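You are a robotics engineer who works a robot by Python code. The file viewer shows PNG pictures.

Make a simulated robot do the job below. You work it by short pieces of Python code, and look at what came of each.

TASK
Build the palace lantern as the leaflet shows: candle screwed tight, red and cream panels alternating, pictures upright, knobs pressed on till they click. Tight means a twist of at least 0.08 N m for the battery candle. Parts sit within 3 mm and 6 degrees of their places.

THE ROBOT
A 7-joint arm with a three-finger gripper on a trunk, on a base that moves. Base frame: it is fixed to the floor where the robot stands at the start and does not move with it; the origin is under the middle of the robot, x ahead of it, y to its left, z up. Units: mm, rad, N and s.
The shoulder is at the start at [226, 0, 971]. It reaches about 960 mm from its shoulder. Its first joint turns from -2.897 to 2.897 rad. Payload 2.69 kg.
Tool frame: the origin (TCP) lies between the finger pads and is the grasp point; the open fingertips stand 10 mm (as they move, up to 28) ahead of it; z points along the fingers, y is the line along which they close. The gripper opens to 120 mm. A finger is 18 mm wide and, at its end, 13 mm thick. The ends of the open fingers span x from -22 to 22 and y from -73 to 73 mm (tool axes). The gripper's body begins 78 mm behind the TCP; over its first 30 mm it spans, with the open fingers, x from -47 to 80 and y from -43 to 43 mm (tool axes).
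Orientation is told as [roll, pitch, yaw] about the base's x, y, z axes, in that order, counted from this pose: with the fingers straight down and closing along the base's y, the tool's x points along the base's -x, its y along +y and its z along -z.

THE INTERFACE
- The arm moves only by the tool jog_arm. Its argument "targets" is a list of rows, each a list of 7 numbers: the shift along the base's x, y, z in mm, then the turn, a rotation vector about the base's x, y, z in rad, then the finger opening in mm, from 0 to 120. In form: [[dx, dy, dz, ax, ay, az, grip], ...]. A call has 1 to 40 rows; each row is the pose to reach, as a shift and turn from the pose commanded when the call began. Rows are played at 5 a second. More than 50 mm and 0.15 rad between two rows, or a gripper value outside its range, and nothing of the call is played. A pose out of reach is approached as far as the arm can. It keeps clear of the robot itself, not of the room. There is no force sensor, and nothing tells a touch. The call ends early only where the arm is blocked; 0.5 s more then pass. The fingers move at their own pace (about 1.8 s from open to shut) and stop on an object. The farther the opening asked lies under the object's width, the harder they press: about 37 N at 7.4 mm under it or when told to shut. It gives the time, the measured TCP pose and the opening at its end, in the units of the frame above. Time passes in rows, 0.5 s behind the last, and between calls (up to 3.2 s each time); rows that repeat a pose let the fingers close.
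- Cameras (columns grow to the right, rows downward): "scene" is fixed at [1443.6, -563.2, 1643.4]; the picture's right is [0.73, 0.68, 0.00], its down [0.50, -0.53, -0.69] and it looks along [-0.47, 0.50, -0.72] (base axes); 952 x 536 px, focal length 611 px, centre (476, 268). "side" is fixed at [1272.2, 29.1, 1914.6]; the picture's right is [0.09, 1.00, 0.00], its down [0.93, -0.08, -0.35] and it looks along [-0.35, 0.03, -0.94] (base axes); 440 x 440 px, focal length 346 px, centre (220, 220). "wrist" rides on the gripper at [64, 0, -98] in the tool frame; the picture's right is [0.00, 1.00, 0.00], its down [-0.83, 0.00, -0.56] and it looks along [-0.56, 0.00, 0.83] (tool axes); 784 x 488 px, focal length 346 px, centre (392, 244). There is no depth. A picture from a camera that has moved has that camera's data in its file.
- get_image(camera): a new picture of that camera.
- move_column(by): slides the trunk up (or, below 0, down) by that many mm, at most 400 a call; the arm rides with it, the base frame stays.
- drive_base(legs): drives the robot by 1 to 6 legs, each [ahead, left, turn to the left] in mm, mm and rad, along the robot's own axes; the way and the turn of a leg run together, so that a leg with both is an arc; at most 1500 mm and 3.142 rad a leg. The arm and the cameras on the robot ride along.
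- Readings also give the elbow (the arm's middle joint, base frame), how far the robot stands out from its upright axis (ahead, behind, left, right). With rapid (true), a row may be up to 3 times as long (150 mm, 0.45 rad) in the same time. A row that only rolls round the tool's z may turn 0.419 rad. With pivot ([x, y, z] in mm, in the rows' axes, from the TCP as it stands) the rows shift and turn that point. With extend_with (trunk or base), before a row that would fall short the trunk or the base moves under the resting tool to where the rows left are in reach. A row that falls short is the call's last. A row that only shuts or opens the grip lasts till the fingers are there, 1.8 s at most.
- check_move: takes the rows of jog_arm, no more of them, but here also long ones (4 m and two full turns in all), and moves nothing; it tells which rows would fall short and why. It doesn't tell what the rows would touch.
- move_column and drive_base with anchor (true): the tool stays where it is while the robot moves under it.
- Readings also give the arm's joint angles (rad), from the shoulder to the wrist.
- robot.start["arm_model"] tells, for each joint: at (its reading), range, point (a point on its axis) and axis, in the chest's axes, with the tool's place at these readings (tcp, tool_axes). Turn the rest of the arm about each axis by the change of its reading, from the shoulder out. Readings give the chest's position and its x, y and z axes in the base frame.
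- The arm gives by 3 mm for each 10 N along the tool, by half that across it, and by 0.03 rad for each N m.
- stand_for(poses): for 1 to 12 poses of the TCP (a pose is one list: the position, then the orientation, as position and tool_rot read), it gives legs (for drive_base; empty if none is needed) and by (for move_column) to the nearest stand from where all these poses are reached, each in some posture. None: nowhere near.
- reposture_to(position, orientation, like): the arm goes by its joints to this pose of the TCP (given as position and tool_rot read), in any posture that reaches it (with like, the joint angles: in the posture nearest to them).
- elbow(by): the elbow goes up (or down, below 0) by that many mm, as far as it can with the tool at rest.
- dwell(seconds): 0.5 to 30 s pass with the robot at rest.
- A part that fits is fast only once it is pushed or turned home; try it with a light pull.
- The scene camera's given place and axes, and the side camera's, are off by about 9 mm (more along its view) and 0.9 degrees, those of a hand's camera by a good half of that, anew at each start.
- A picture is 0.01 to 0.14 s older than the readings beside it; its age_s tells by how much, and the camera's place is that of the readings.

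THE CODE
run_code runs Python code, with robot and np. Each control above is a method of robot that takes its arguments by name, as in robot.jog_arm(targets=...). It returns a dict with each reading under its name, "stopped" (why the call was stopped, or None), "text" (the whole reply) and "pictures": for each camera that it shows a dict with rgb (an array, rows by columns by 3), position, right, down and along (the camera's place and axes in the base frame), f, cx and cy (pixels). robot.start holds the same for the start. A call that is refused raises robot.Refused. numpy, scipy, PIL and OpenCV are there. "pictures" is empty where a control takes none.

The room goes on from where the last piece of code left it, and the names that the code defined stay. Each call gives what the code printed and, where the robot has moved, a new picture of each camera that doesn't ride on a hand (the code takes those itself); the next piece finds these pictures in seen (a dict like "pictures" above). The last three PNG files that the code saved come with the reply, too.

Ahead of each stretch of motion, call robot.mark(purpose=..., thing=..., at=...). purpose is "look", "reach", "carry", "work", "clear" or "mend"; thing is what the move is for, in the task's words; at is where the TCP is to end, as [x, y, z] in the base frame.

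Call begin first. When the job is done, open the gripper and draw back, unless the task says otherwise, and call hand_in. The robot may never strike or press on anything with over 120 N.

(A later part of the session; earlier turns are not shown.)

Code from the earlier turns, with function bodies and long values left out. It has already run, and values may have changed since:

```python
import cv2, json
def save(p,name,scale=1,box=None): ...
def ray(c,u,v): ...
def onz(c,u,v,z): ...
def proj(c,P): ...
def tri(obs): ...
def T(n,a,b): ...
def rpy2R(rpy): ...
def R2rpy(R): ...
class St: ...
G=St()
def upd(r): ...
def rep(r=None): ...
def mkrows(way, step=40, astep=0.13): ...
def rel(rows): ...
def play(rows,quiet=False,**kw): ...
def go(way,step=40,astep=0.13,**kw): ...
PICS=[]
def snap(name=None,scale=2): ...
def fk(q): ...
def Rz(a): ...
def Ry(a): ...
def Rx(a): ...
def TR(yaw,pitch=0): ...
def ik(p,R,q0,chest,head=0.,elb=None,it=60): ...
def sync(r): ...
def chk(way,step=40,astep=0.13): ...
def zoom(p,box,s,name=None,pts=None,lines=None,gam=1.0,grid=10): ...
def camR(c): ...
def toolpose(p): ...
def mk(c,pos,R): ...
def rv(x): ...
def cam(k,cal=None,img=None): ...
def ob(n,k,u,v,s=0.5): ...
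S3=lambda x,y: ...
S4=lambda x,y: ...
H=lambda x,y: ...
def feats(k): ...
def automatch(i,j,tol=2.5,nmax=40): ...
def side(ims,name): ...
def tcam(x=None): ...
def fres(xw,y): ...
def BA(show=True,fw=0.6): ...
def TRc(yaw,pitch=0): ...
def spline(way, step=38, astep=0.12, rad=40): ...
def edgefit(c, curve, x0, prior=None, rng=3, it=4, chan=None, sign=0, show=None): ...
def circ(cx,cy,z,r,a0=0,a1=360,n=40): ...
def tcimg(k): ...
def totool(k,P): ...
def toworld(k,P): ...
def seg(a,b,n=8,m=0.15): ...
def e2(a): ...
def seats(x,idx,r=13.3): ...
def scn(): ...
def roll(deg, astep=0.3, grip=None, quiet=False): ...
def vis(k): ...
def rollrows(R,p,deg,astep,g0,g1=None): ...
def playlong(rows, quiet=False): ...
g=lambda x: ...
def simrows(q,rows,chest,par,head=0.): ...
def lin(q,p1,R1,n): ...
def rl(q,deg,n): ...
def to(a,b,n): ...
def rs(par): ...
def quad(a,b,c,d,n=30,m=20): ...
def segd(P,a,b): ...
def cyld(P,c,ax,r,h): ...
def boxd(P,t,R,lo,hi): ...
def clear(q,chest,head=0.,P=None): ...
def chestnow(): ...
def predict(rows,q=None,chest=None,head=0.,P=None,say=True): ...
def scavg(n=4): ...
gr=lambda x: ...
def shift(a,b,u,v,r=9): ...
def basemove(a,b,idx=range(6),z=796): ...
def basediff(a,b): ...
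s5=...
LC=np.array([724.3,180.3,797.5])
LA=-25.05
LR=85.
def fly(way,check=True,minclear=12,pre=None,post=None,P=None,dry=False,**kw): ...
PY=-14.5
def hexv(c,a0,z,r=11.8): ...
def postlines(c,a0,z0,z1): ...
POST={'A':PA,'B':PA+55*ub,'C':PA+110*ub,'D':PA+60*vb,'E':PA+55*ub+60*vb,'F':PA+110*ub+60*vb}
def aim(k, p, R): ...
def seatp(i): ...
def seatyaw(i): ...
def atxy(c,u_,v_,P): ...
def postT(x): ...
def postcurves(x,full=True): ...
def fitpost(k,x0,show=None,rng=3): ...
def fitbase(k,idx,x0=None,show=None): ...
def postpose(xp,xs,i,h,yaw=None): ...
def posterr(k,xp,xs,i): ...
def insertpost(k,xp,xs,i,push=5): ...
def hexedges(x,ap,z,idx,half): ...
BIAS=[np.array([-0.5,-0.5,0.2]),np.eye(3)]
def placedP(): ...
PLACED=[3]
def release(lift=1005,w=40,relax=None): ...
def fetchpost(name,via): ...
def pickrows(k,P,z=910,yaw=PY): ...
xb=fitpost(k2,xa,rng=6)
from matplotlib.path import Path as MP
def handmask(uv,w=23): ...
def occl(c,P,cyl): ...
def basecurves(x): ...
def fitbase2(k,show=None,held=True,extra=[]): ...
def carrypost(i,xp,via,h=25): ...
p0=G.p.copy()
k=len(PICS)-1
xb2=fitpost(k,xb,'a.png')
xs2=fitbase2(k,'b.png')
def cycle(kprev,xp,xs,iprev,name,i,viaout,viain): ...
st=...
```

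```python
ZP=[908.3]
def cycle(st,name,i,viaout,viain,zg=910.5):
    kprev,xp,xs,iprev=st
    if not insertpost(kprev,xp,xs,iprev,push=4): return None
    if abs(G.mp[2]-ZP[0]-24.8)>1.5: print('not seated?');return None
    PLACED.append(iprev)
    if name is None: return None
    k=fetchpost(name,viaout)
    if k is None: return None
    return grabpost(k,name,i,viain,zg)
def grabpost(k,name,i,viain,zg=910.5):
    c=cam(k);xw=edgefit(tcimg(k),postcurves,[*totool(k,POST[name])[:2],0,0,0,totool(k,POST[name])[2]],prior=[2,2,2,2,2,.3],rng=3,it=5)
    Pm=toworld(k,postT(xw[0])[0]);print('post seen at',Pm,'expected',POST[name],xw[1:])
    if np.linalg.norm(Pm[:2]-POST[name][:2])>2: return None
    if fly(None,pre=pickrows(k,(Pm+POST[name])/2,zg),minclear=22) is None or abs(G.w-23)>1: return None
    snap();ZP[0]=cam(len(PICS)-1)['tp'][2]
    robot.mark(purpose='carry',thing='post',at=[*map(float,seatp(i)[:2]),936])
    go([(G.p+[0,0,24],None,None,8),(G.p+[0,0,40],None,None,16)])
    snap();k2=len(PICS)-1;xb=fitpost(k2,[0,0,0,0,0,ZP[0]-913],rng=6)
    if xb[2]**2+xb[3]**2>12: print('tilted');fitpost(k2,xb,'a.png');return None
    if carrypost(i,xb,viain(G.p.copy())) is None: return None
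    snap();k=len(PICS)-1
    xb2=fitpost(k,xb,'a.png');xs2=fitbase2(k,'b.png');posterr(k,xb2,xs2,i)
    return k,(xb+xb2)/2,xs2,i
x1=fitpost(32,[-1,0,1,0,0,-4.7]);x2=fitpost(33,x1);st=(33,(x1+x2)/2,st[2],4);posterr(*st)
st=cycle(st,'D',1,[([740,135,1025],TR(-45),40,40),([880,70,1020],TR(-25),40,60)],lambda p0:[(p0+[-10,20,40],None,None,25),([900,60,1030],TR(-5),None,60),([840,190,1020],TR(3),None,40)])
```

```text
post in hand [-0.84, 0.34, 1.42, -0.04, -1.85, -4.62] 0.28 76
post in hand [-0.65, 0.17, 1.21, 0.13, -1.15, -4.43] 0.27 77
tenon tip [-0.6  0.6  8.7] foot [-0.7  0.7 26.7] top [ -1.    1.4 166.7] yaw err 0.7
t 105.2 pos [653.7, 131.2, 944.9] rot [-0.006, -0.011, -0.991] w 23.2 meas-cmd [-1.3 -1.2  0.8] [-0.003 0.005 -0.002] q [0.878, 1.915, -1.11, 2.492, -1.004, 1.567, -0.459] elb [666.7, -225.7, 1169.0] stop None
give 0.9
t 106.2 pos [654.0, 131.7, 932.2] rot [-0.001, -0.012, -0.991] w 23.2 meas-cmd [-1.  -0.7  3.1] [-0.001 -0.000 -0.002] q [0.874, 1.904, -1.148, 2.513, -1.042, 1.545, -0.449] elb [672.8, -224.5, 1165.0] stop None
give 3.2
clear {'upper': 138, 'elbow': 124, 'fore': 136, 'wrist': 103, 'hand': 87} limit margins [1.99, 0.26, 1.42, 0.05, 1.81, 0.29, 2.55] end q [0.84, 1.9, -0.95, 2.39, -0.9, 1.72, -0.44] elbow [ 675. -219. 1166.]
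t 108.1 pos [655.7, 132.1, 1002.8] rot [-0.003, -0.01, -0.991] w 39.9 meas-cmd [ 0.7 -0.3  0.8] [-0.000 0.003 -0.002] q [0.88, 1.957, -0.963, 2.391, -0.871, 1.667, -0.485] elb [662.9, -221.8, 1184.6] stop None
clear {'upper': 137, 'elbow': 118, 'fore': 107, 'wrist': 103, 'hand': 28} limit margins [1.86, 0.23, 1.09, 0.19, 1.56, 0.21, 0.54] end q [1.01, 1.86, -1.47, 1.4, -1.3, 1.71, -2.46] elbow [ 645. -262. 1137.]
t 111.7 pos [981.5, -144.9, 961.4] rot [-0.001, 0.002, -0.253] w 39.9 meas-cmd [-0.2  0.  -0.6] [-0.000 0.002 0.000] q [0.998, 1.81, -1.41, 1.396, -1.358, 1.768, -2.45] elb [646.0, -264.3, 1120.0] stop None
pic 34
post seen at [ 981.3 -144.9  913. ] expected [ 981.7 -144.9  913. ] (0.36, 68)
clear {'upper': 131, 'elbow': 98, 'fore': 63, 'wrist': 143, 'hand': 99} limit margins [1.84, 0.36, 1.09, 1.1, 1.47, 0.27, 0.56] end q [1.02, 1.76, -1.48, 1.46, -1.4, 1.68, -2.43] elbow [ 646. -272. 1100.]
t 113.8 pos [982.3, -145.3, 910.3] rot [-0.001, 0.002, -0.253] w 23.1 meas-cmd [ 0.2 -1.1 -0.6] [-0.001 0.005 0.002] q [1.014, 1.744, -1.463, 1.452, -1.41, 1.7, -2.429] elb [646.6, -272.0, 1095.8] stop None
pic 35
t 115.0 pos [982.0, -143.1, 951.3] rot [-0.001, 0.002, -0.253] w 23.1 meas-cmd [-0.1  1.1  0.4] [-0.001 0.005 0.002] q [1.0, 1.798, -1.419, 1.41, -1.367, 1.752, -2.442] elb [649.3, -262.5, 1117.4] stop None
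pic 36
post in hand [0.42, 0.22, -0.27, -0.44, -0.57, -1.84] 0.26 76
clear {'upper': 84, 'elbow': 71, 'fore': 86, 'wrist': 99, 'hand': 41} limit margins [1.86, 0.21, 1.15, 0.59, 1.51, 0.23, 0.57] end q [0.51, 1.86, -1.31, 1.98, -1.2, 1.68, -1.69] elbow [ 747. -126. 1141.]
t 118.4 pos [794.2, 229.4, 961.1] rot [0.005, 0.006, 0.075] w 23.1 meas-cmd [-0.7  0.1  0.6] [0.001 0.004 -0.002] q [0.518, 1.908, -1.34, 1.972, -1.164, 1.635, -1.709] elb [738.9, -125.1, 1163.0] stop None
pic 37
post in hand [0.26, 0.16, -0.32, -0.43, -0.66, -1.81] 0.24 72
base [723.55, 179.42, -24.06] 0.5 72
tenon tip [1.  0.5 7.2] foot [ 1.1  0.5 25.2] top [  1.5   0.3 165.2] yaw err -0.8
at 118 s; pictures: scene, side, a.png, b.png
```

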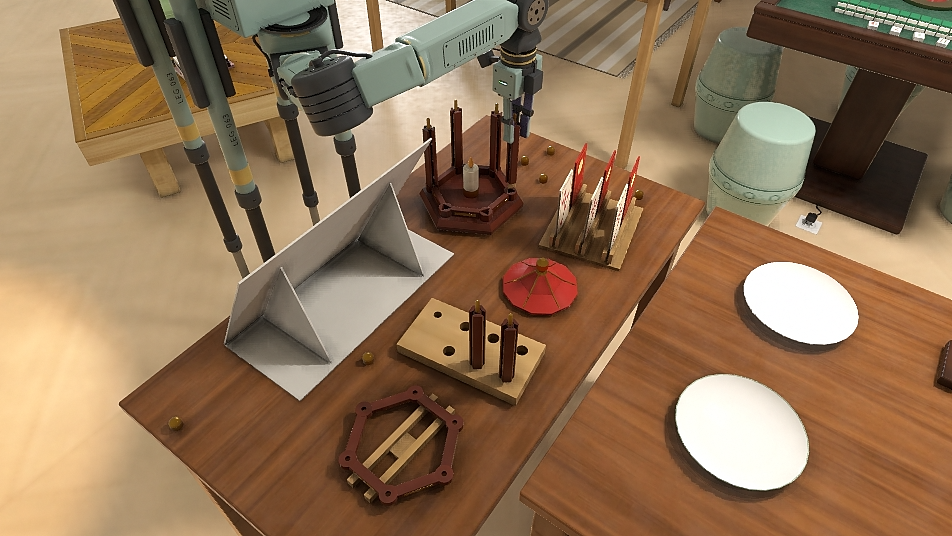

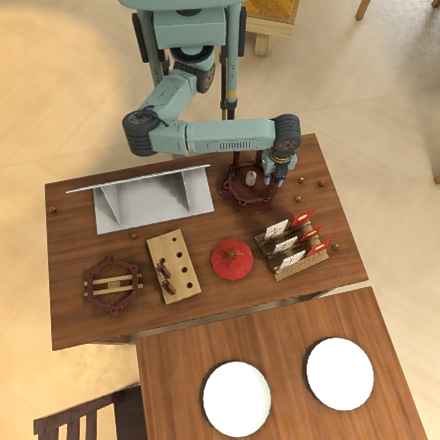

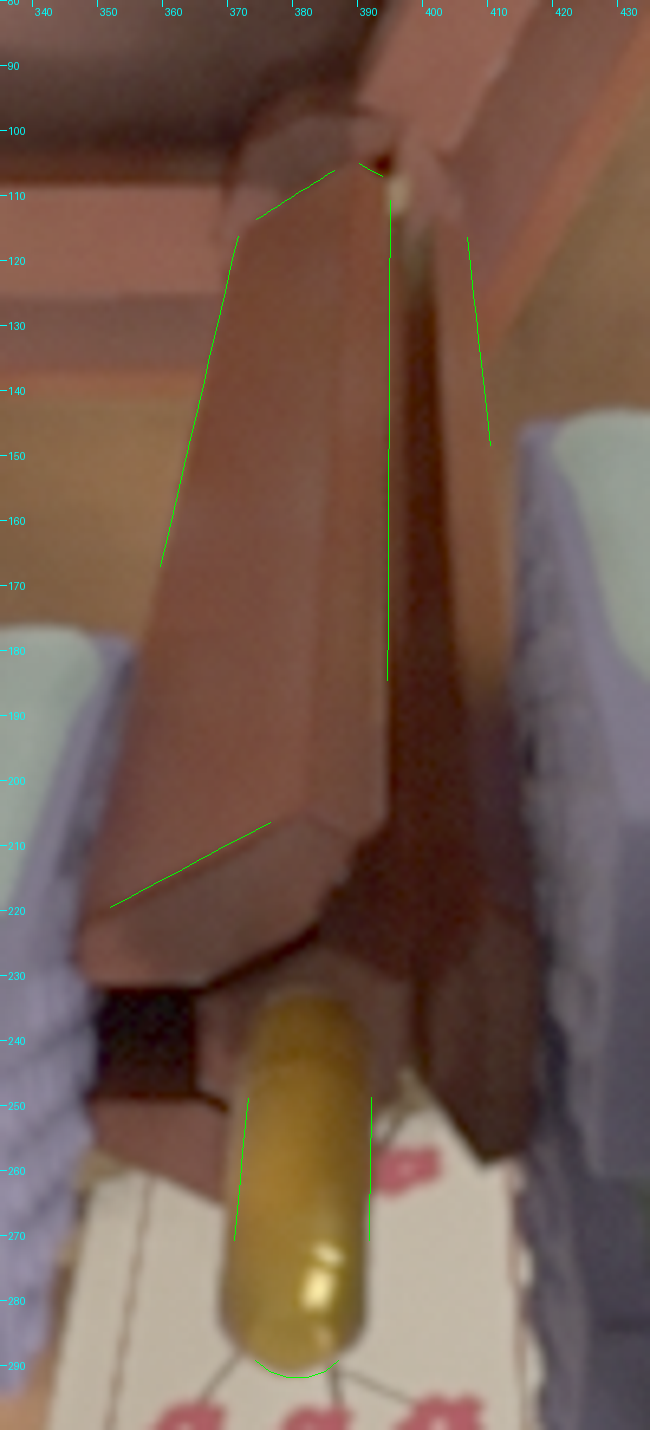

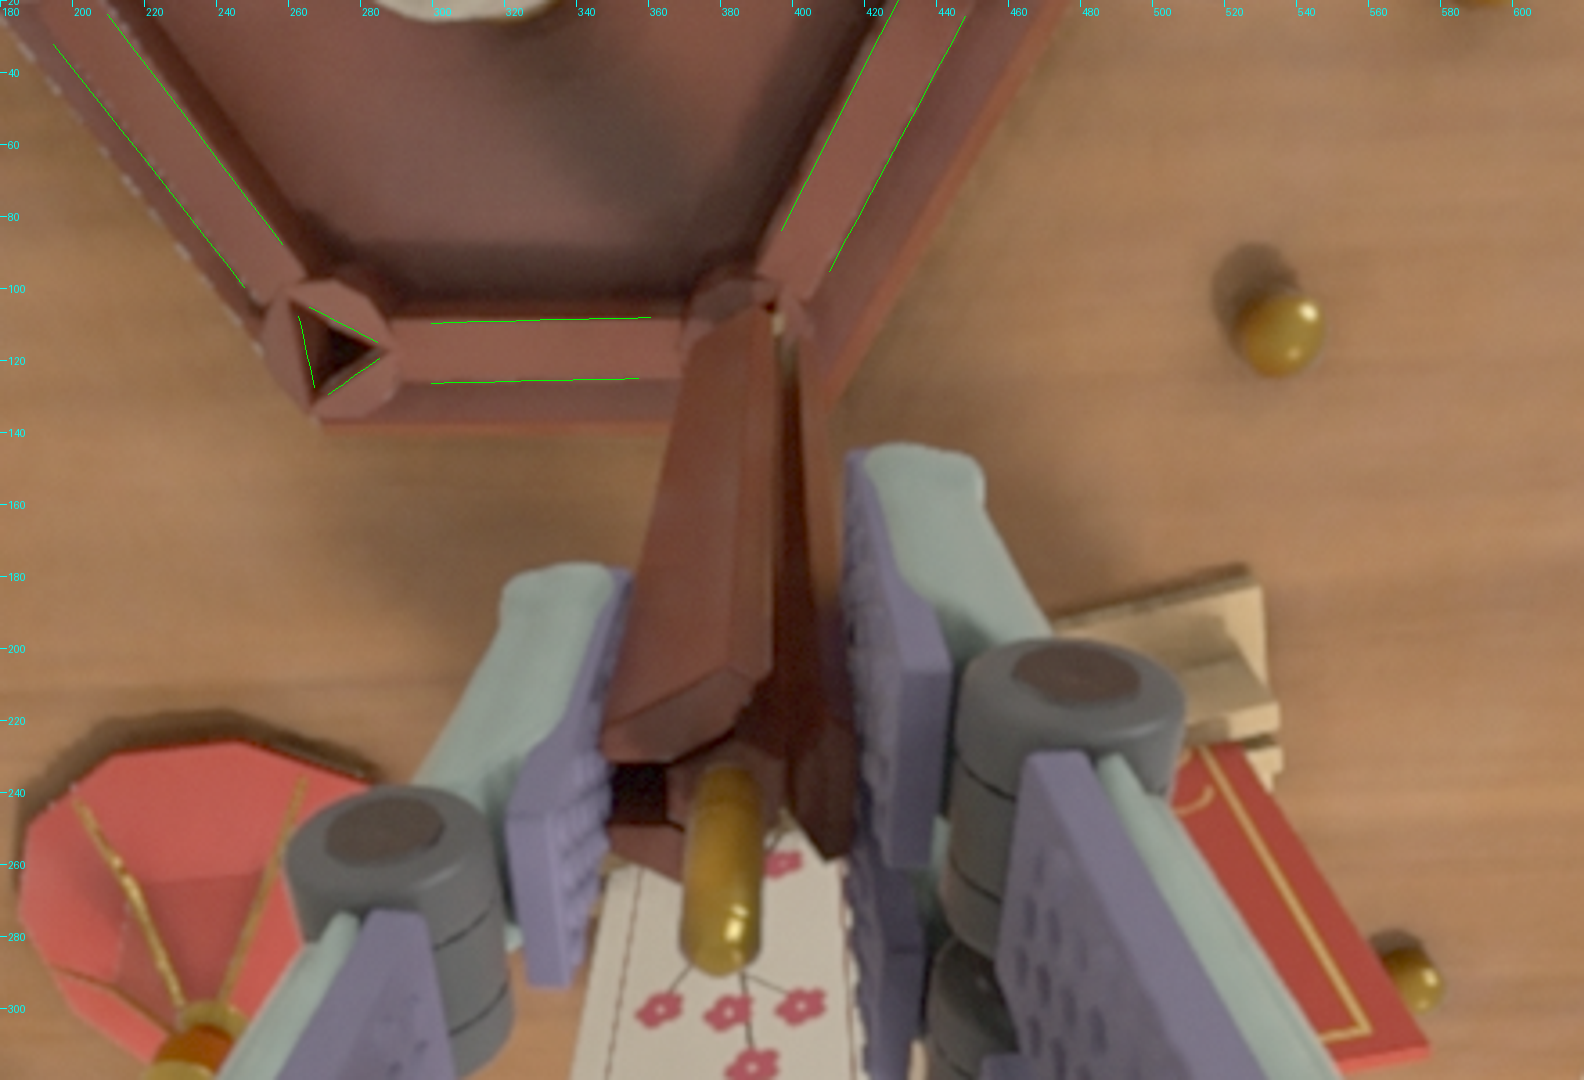

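```python
basemove(s5,scavg(),[0,4,5,3])
def basecurves(x):
    x=[x[0],x[1],LA]
    return seats([x[0],x[1],LC[2],x[2],LR],range(6),11.5)+hexedges(x,79.5,797.5,range(6),24)+hexedges(x,67.7,797.5,range(6),22)+hexedges(x,99.0,749,range(6),45)
for kk in (23,30,33): PL=PLACED[:];PLACED[:]=PL[:[23,30,33].index(kk)];fitbase2(kk);PLACED[:]=PL
xs=fitbase2(37,'b.png');st=(37,st[1],xs,1);tip,_,_=posterr(*st)
if np.hypot(*tip[:2])<2.5:
    st=cycle(st,'E',5,[([840,180,1020],TR(0),40,40),([950,20,1015],TR(-10),40,60)],lambda p0:[(p0+[-10,20,40],None,None,25),([910,60,1040],TR(-5),None,60),([790,105,1045],TR(3),None,40)])
```

```text
base moved dx,dy,deg [-0.04, -0.1, 0.05] 2
base [723.97, 179.51, -25.05] 0.27 111
base [724.24, 180.48, -25.05] 0.48 66
base [723.54, 179.16, -25.05] 0.28 90
base [724.52, 179.66, -25.05] 0.26 86
tenon tip [-0.9  1.5  7.2] foot [-0.9  1.4 25.2] top [ -0.4   1.3 165.2] yaw err 0.1
t 119.5 pos [793.9, 227.6, 946.4] rot [0.007, 0.007, 0.076] w 23.1 meas-cmd [-1.5 -0.5  0.2] [0.005 0.008 0.001] q [0.522, 1.89, -1.363, 1.988, -1.187, 1.62, -1.707] elb [741.7, -127.1, 1152.3] stop None
give -0.3
t 120.5 pos [792.9, 228.2, 934.3] rot [0.0, 0.001, 0.075] w 23.1 meas-cmd [-2.5  0.1  3.1] [-0.002 0.002 0.000] q [0.52, 1.88, -1.386, 2.004, -1.213, 1.602, -1.698] elb [744.4, -127.7, 1147.3] stop None
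give 2.6
not seated?
at 121 s; pictures: scene, side, b.png
```

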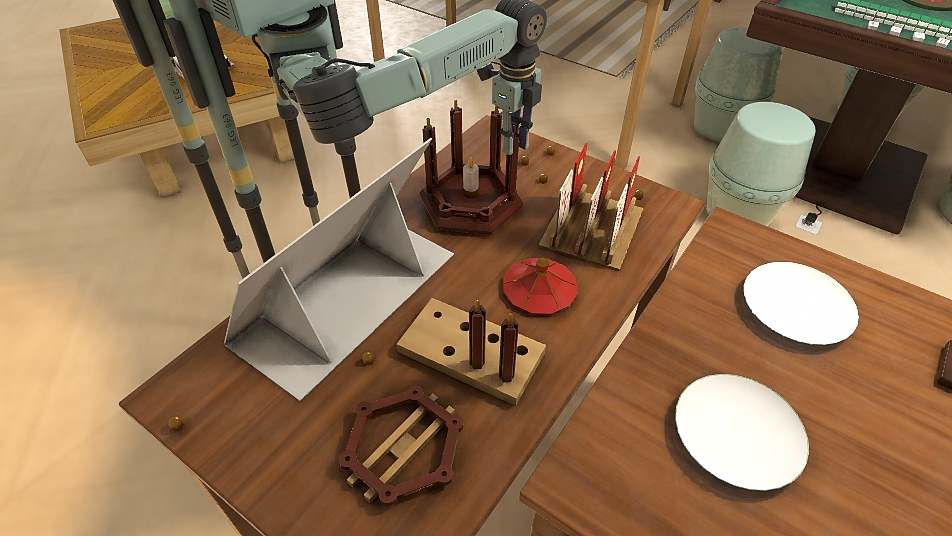

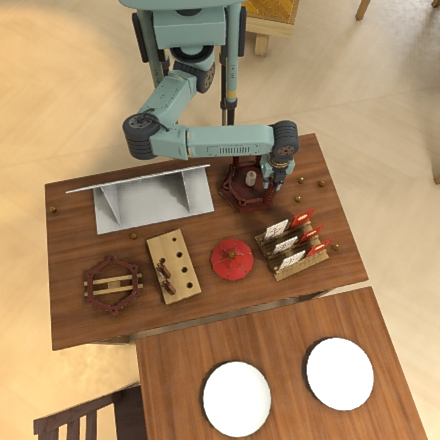

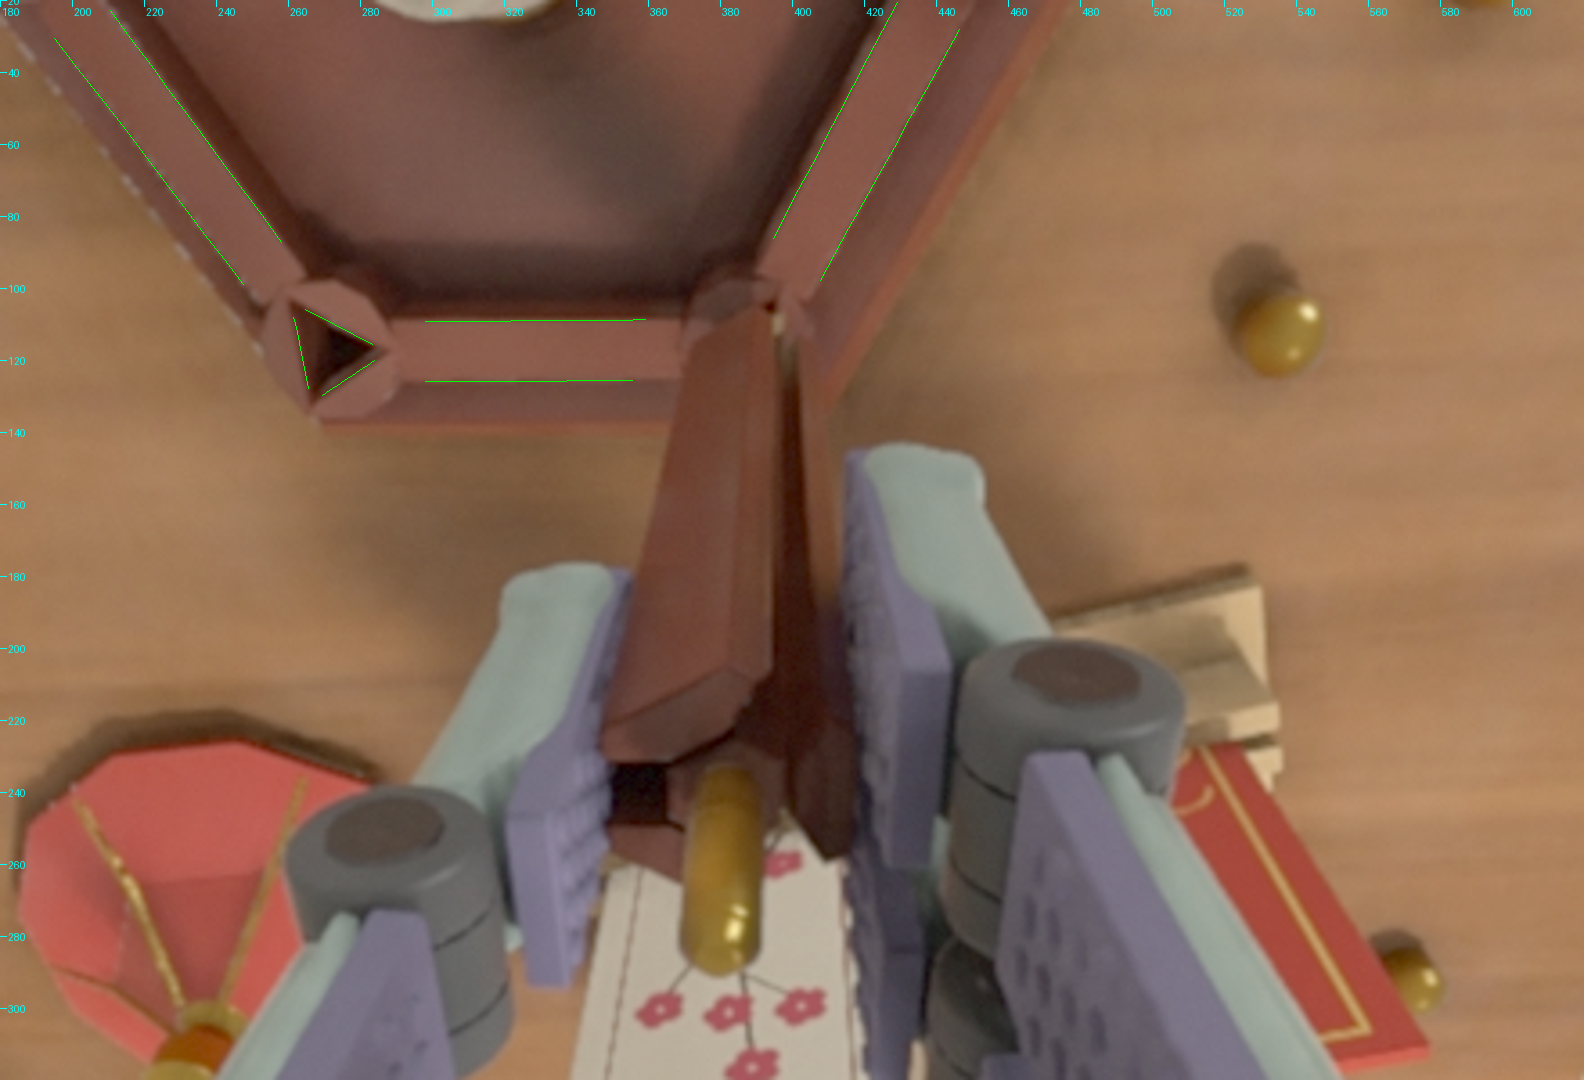

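```python
PLACED.append(1)
def cycle(st,name,i,viaout,viain,zg=910.5):
    kprev,xp,xs,iprev=st
    if not insertpost(kprev,xp,xs,iprev,push=5): return None
    print('rise %.1f'%(G.mp[2]-ZP[0]))
    if abs(G.mp[2]-ZP[0]-23.8)>1.6: print('not seated?');return None
    PLACED.append(iprev)
    if name is None: return None
    k=fetchpost(name,viaout)
    if k is None: return None
    G.k=k
    return grabpost(k,name,i,viain,zg)
k=fetchpost('E',[([840,180,1020],TR(0),40,40),([950,20,1015],TR(-10),40,60)])
st=grabpost(k,'E',5,lambda p0:[(p0+[-10,20,40],None,None,25),([910,70,1040],TR(-5),None,60),([790,108,1050],TR(3),None,40)])
```

```text
clear {'upper': 88, 'elbow': 77, 'fore': 90, 'wrist': 148, 'hand': 142} limit margins [2.34, 0.25, 1.18, 0.56, 1.64, 0.27, 1.29] end q [0.5, 1.91, -1.25, 1.91, -1.14, 1.74, -1.71] elbow [ 740. -122. 1161.]
t 122.5 pos [795.3, 226.9, 1002.6] rot [0.003, 0.002, 0.076] w 40.3 meas-cmd [-0.1 -1.2  0.6] [0.001 0.003 0.001] q [0.517, 1.951, -1.271, 1.913, -1.105, 1.703, -1.731] elb [734.1, -124.6, 1177.7] stop None
clear {'upper': 110, 'elbow': 83, 'fore': 95, 'wrist': 141, 'hand': 96} limit margins [2.02, 0.23, 1.03, 0.66, 1.55, 0.22, 0.46] end q [0.82, 1.86, -1.54, 1.15, -1.32, 1.72, -2.54] elbow [ 689. -219. 1135.]
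t 125.6 pos [1034.9, -131.8, 962.4] rot [-0.002, -0.001, -0.25] w 40.3 meas-cmd [ 0.2 -1.6  0.4] [-0.002 -0.000 0.003] q [0.822, 1.787, -1.417, 1.154, -1.433, 1.794, -2.529] elb [693.3, -225.0, 1111.8] stop None
pic 38
post seen at [1033.9 -130.1  913.1] expected [1034.7 -130.2  913. ] (0.34, 74)
clear {'upper': 85, 'elbow': 51, 'fore': 49, 'wrist': 198, 'hand': 154} limit margins [2.02, 0.39, 1.07, 1.14, 1.42, 0.24, 0.48] end q [0.84, 1.74, -1.49, 1.22, -1.44, 1.7, -2.5] elbow [ 692. -231. 1094.]
t 127.8 pos [1035.8, -129.9, 911.5] rot [0.0, 0.004, -0.257] w 23.2 meas-cmd [ 0.8 -0.9  1.6] [-0.000 0.003 0.002] q [0.841, 1.717, -1.461, 1.215, -1.468, 1.728, -2.494] elb [696.2, -233.0, 1088.4] stop None
pic 39
t 129.0 pos [1035.1, -129.4, 950.3] rot [0.0, 0.004, -0.257] w 23.2 meas-cmd [ 0.1 -0.4  0.4] [-0.000 0.003 0.002] q [0.824, 1.772, -1.429, 1.166, -1.436, 1.778, -2.513] elb [694.4, -222.1, 1108.4] stop None
pic 40
post in hand [-0.14, 0.55, -0.53, -1.88, -0.83, -1.85] 0.27 70
clear {'upper': 95, 'elbow': 65, 'fore': 74, 'wrist': 46, 'hand': 14} limit margins [1.89, 0.19, 1.13, 0.25, 1.44, 0.21, 0.5] end q [0.97, 1.84, -1.15, 2.31, -1.08, 1.67, -1.79] elbow [ 650. -255. 1139.]
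t 132.4 pos [730.6, 94.3, 960.3] rot [0.014, 0.005, 0.075] w 23.2 meas-cmd [-1.4 -1.3 -0.1] [0.000 0.001 0.003] q [0.97, 1.824, -1.14, 2.314, -1.084, 1.688, -1.784] elb [653.2, -254.0, 1133.3] stop None
pic 41
post in hand [-0.21, 0.56, -0.5, -2.15, -0.73, -1.85] 0.25 77
base [724.43, 179.61, -25.05] 0.49 53
tenon tip [-1.1 -0.4  7. ] foot [-1.1 -0.4 25. ] top [ -0.9  -0.2 165. ] yaw err 0.2
at 132 s; pictures: scene, side, a.png, b.png
```

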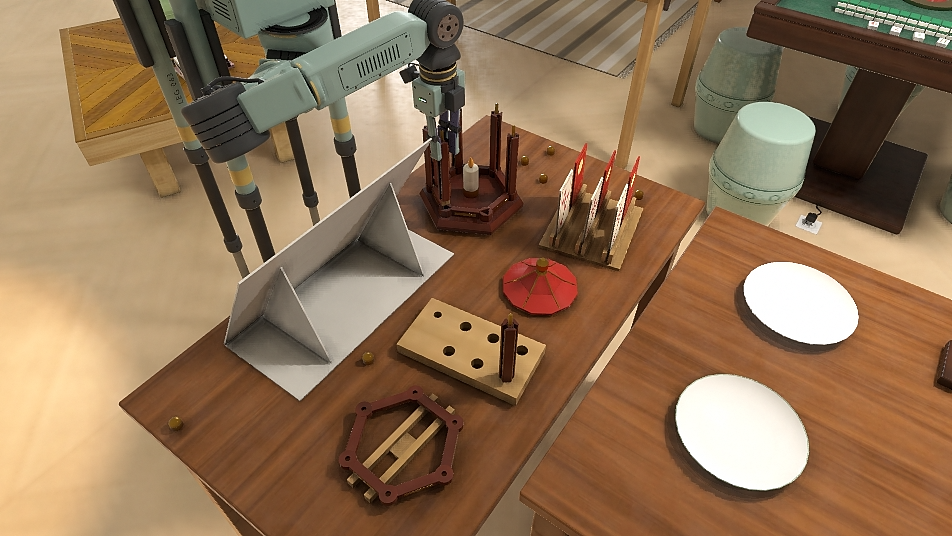

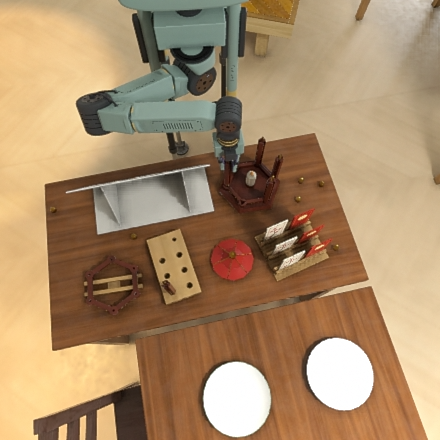

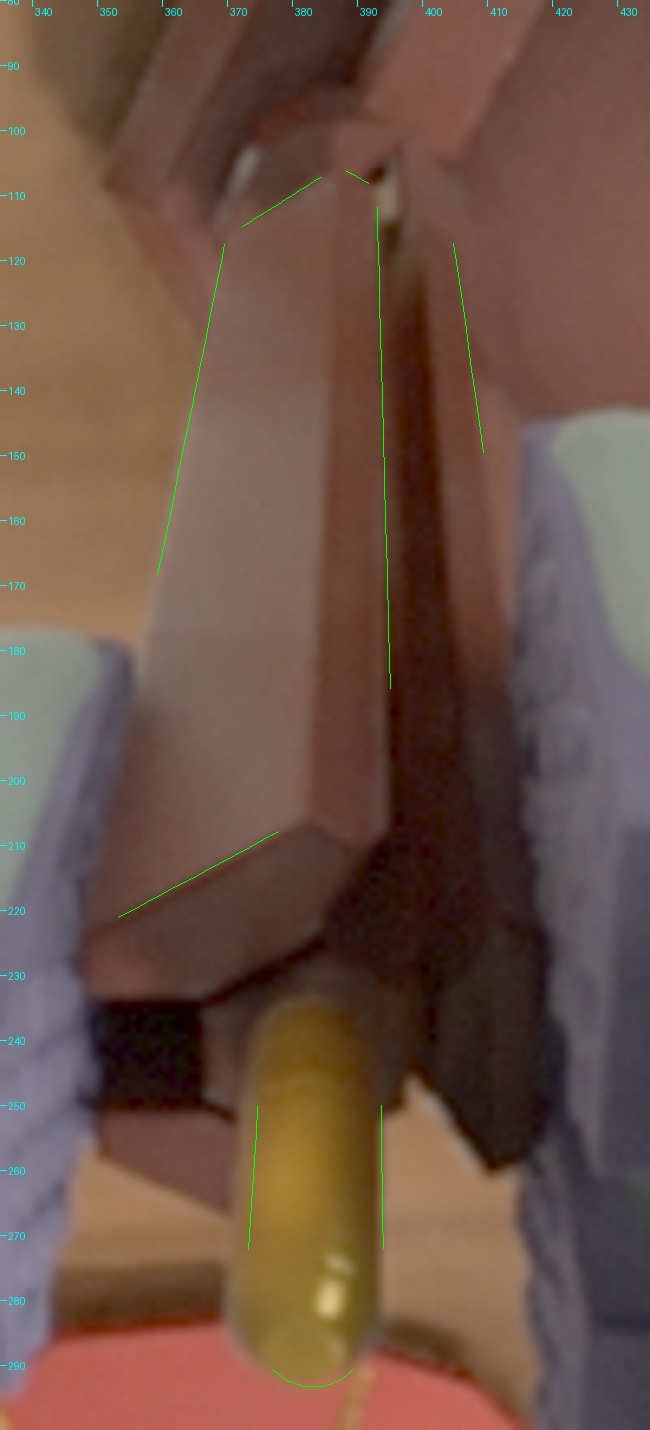

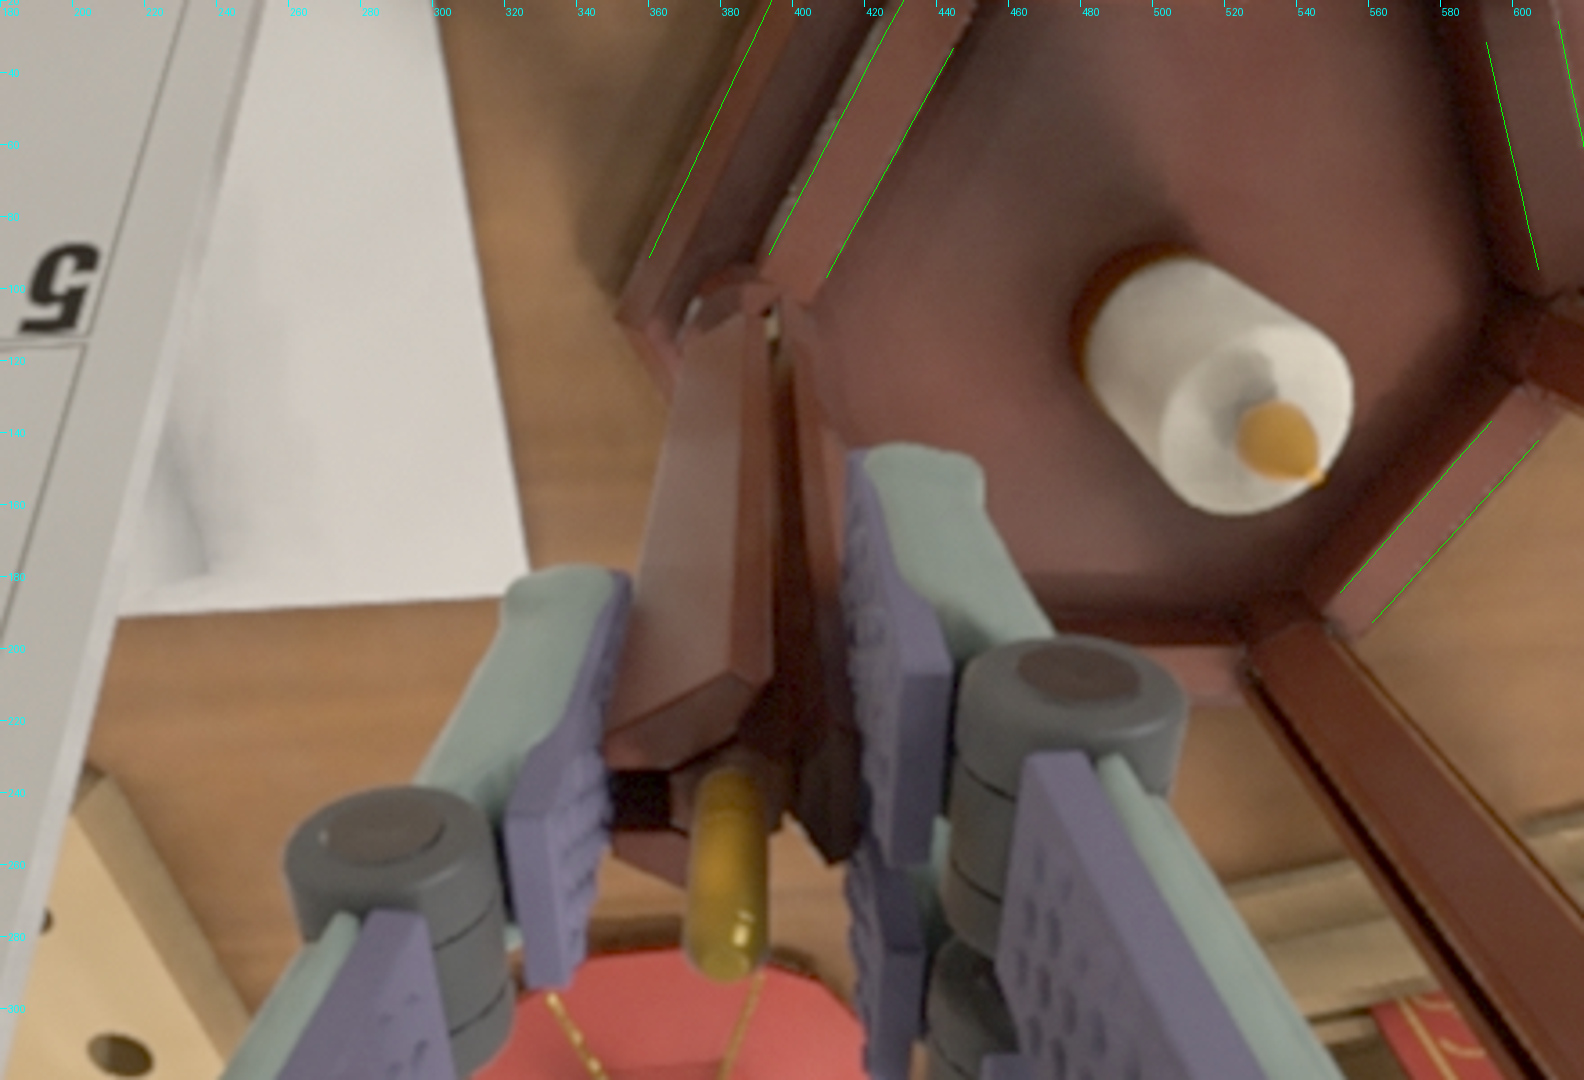

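```python
def fetchpost(name,via):
    pre,p1=release();P=POST[name]
    robot.mark(purpose='clear',thing='post',at=[p1[0],p1[1],1010])
    r=fly([(np.r_[p1[:2],1002],None,None)],pre=pre,step=30,minclear=8)
    if r is None: return None
    robot.mark(purpose='reach',thing='post',at=[P[0],P[1],910])
    r=fly(via+[([P[0]-4,P[1]+8,1005],TR(PY),40,45),([P[0],P[1],962],TR(PY),39)])
    if r is None: return None
    snap();return len(PICS)-1
st=cycle(st,'F',0,[([760,115,1030],TR(3),40,30),([890,85,1020],TR(-5),40,60)],lambda p0:[(p0+[-20,20,35],None,None,25),([930,70,1020],TR(-30),None,60),([840,130,1015],TR(-52),None,30)],zg=914)
```

```text
t 133.3 pos [732.9, 94.6, 947.8] rot [0.012, 0.008, 0.067] w 23.2 meas-cmd [-0.1 -1.1  1.4] [-0.003 0.005 -0.001] q [0.965, 1.812, -1.175, 2.325, -1.112, 1.672, -1.773] elb [654.8, -256.7, 1130.4] stop None
give 1.2
t 134.4 pos [732.8, 94.1, 935.7] rot [0.012, 0.002, 0.068] w 23.2 meas-cmd [-0.2 -1.6  5.3] [-0.002 -0.001 0.000] q [0.967, 1.796, -1.204, 2.346, -1.148, 1.653, -1.768] elb [653.9, -258.5, 1122.9] stop None
give 5.1
rise 24.6
clear {'upper': 134, 'elbow': 105, 'fore': 110, 'wrist': 29, 'hand': 13} limit margins [1.9, 0.28, 1.36, 0.22, 1.71, 0.27, 1.2] end q [0.96, 1.88, -1.06, 2.24, -1.0, 1.74, -1.8] elbow [ 648. -249. 1155.]
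t 136.4 pos [731.7, 96.6, 1003.2] rot [0.011, 0.002, 0.068] w 40.0 meas-cmd [-1.3  0.9  1.2] [-0.003 -0.001 0.000] q [0.958, 1.876, -1.058, 2.243, -1.0, 1.742, -1.791] elb [649.4, -249.0, 1152.9] stop None
clear {'upper': 80, 'elbow': 56, 'fore': 78, 'wrist': 85, 'hand': 18} limit margins [1.92, 0.23, 0.95, 0.35, 1.52, 0.21, 0.33] end q [0.61, 1.86, -1.61, 0.81, -1.33, 1.74, -2.67] elbow [ 735. -159. 1130.]
t 139.7 pos [1087.4, -115.9, 961.9] rot [-0.005, 0.001, -0.254] w 40.0 meas-cmd [-0.3 -0.4 -0.1] [-0.005 0.002 -0.001] q [0.599, 1.803, -1.487, 0.801, -1.463, 1.796, -2.665] elb [737.7, -158.3, 1114.8] stop None
pic 42
post seen at [1086.7 -115.7  913. ] expected [1087.7 -115.5  913. ] (0.29, 78)
clear {'upper': 51, 'elbow': 26, 'fore': 42, 'wrist': 251, 'hand': 208} limit margins [2.22, 0.37, 1.03, 0.8, 1.41, 0.24, 0.35] end q [0.65, 1.75, -1.53, 0.9, -1.45, 1.71, -2.62] elbow [ 734. -175. 1095.]
t 141.8 pos [1088.3, -115.5, 913.5] rot [0.005, -0.001, -0.253] w 23.1 meas-cmd [ 0.3 -0.3 -0.3] [-0.000 0.001 0.002] q [0.641, 1.737, -1.504, 0.888, -1.478, 1.724, -2.628] elb [734.7, -174.3, 1092.5] stop None
pic 43
t 143.0 pos [1088.9, -114.5, 956.0] rot [0.005, -0.001, -0.253] w 23.1 meas-cmd [0.9 0.7 2.2] [-0.000 0.001 0.002] q [0.611, 1.792, -1.487, 0.82, -1.459, 1.78, -2.656] elb [739.3, -162.6, 1111.4] stop None
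pic 44
post in hand [0.42, 0.52, -0.33, -2.18, 1.66, 0.9] 0.25 78
clear {'upper': 67, 'elbow': 48, 'fore': 65, 'wrist': 82, 'hand': 30} limit margins [2.09, 0.21, 1.08, 0.49, 1.42, 0.21, 0.37] end q [0.77, 1.86, -1.26, 2.08, -1.18, 1.68, -0.83] elbow [ 701. -202. 1142.]
t 146.3 pos [800.9, 143.4, 963.9] rot [0.014, -0.001, -0.933] w 23.1 meas-cmd [-0.7 -0.8  0.7] [-0.004 -0.000 -0.001] q [0.787, 1.927, -1.293, 2.079, -1.136, 1.614, -0.853] elb [691.7, -198.9, 1162.7] stop None
pic 45
post in hand [0.26, 0.58, -0.35, -2.02, -1.14, 0.98] 0.25 74
base [723.36, 179.44, -25.05] 0.24 59
tenon tip [ 0.6 -0.3  7.7] foot [ 0.6 -0.2 25.7] top [  0.3   0.3 165.7] yaw err 2.8
at 146 s; pictures: scene, side, a.png, b.png
```

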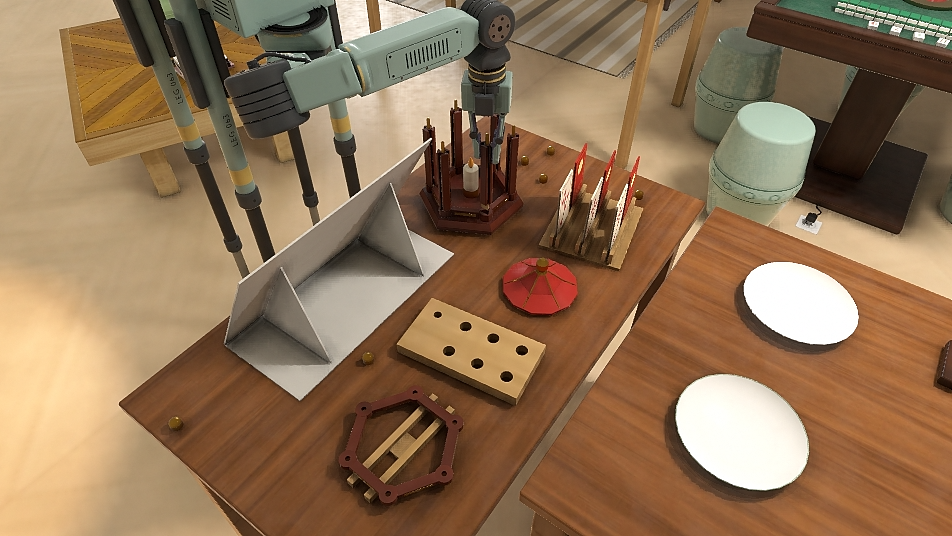

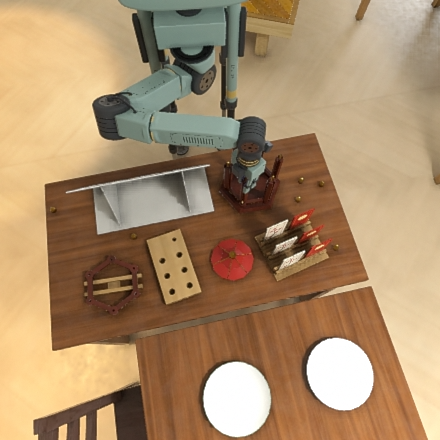

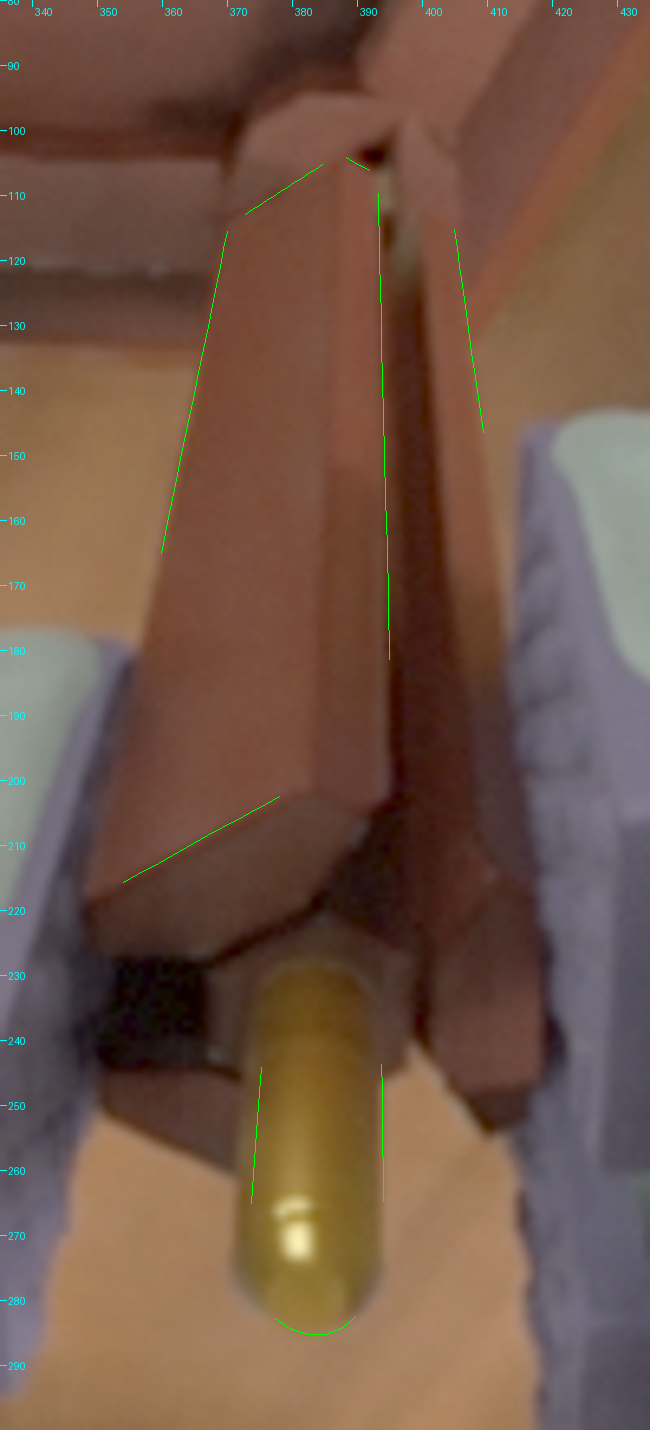

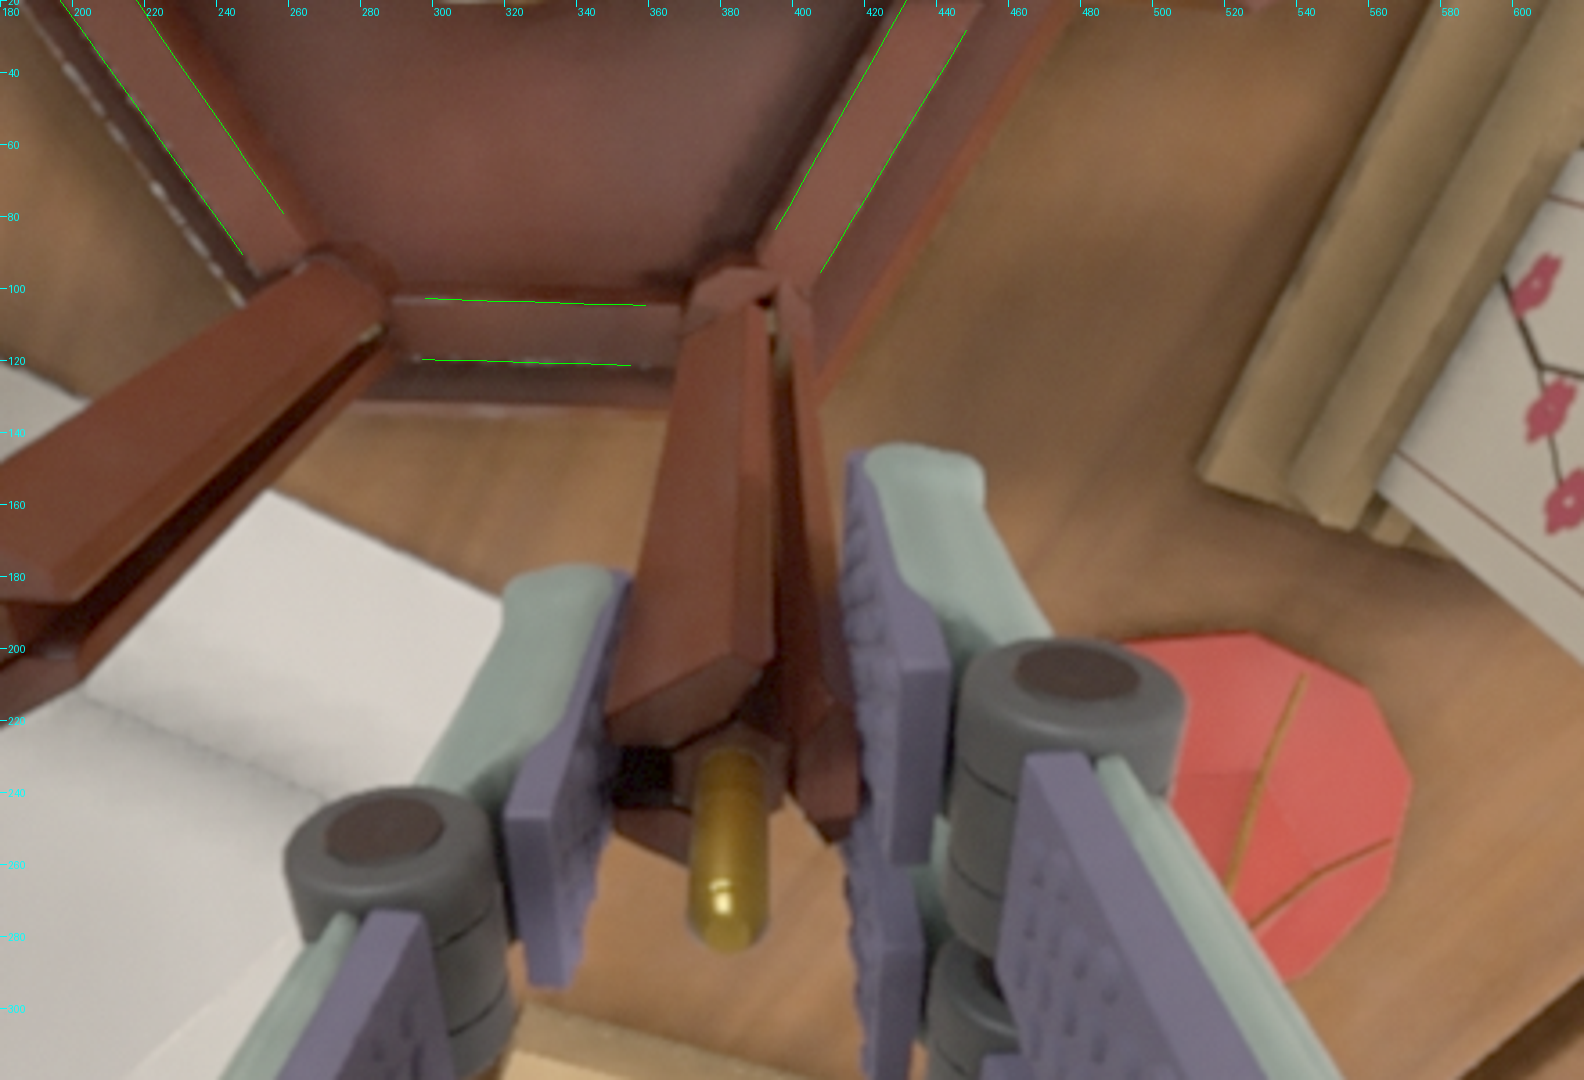

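```python
xp=st[1].copy();xp[4]=-0.7;st=(st[0],xp,st[2],0)
cycle(st,None,None,None,None);print(PLACED)
if len(PLACED)==6:
    pre,p1=release();robot.mark(purpose='clear',thing='post',at=[p1[0],p1[1],1010])
    fly([(np.r_[p1[:2],1015],TR(-55),None)],pre=pre,step=30)
    snap('w.png')
s7=scavg()
side([zoom(s7,(410,85,540,245),6,gam=.7),zoom(s7,(530,130,660,280),6,gam=.8)],'a.png')
side([zoom(PICS[6],(290,240,490,460),4,gam=.8),zoom(PICS[22],(330,290,480,460),5,gam=.8)],'b.png')
```

```text
t 147.2 pos [801.4, 143.1, 949.2] rot [0.013, 0.009, -0.973] w 23.1 meas-cmd [ 0.  -0.7  0.8] [-0.000 0.005 0.001] q [0.791, 1.913, -1.325, 2.094, -1.155, 1.587, -0.813] elb [692.7, -202.2, 1159.5] stop None
give -0.2
t 148.1 pos [801.3, 144.2, 938.6] rot [0.013, 0.005, -0.973] w 23.1 meas-cmd [-0.1  0.4  6.2] [-0.003 0.002 0.001] q [0.787, 1.901, -1.349, 2.11, -1.18, 1.569, -0.805] elb [693.9, -202.6, 1154.9] stop None
give 5.2
rise 24.7
[3, 2, 4, 1, 5, 0]
clear {'upper': 119, 'elbow': 99, 'fore': 107, 'wrist': 70, 'hand': 46} limit margins [2.08, 0.24, 1.22, 0.46, 1.67, 0.25, 2.18] end q [0.75, 1.92, -1.18, 1.99, -1.09, 1.76, -0.82] elbow [ 697. -192. 1167.]
t 150.1 pos [801.8, 142.5, 1016.0] rot [0.001, 0.004, -0.963] w 40.0 meas-cmd [ 0.4 -1.3  1. ] [0.004 0.001 -0.003] q [0.777, 1.984, -1.211, 1.988, -1.042, 1.702, -0.855] elb [683.8, -194.3, 1185.2] stop None
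pic 46
at 150 s; pictures: scene, side, w.png, a.png, b.png
```

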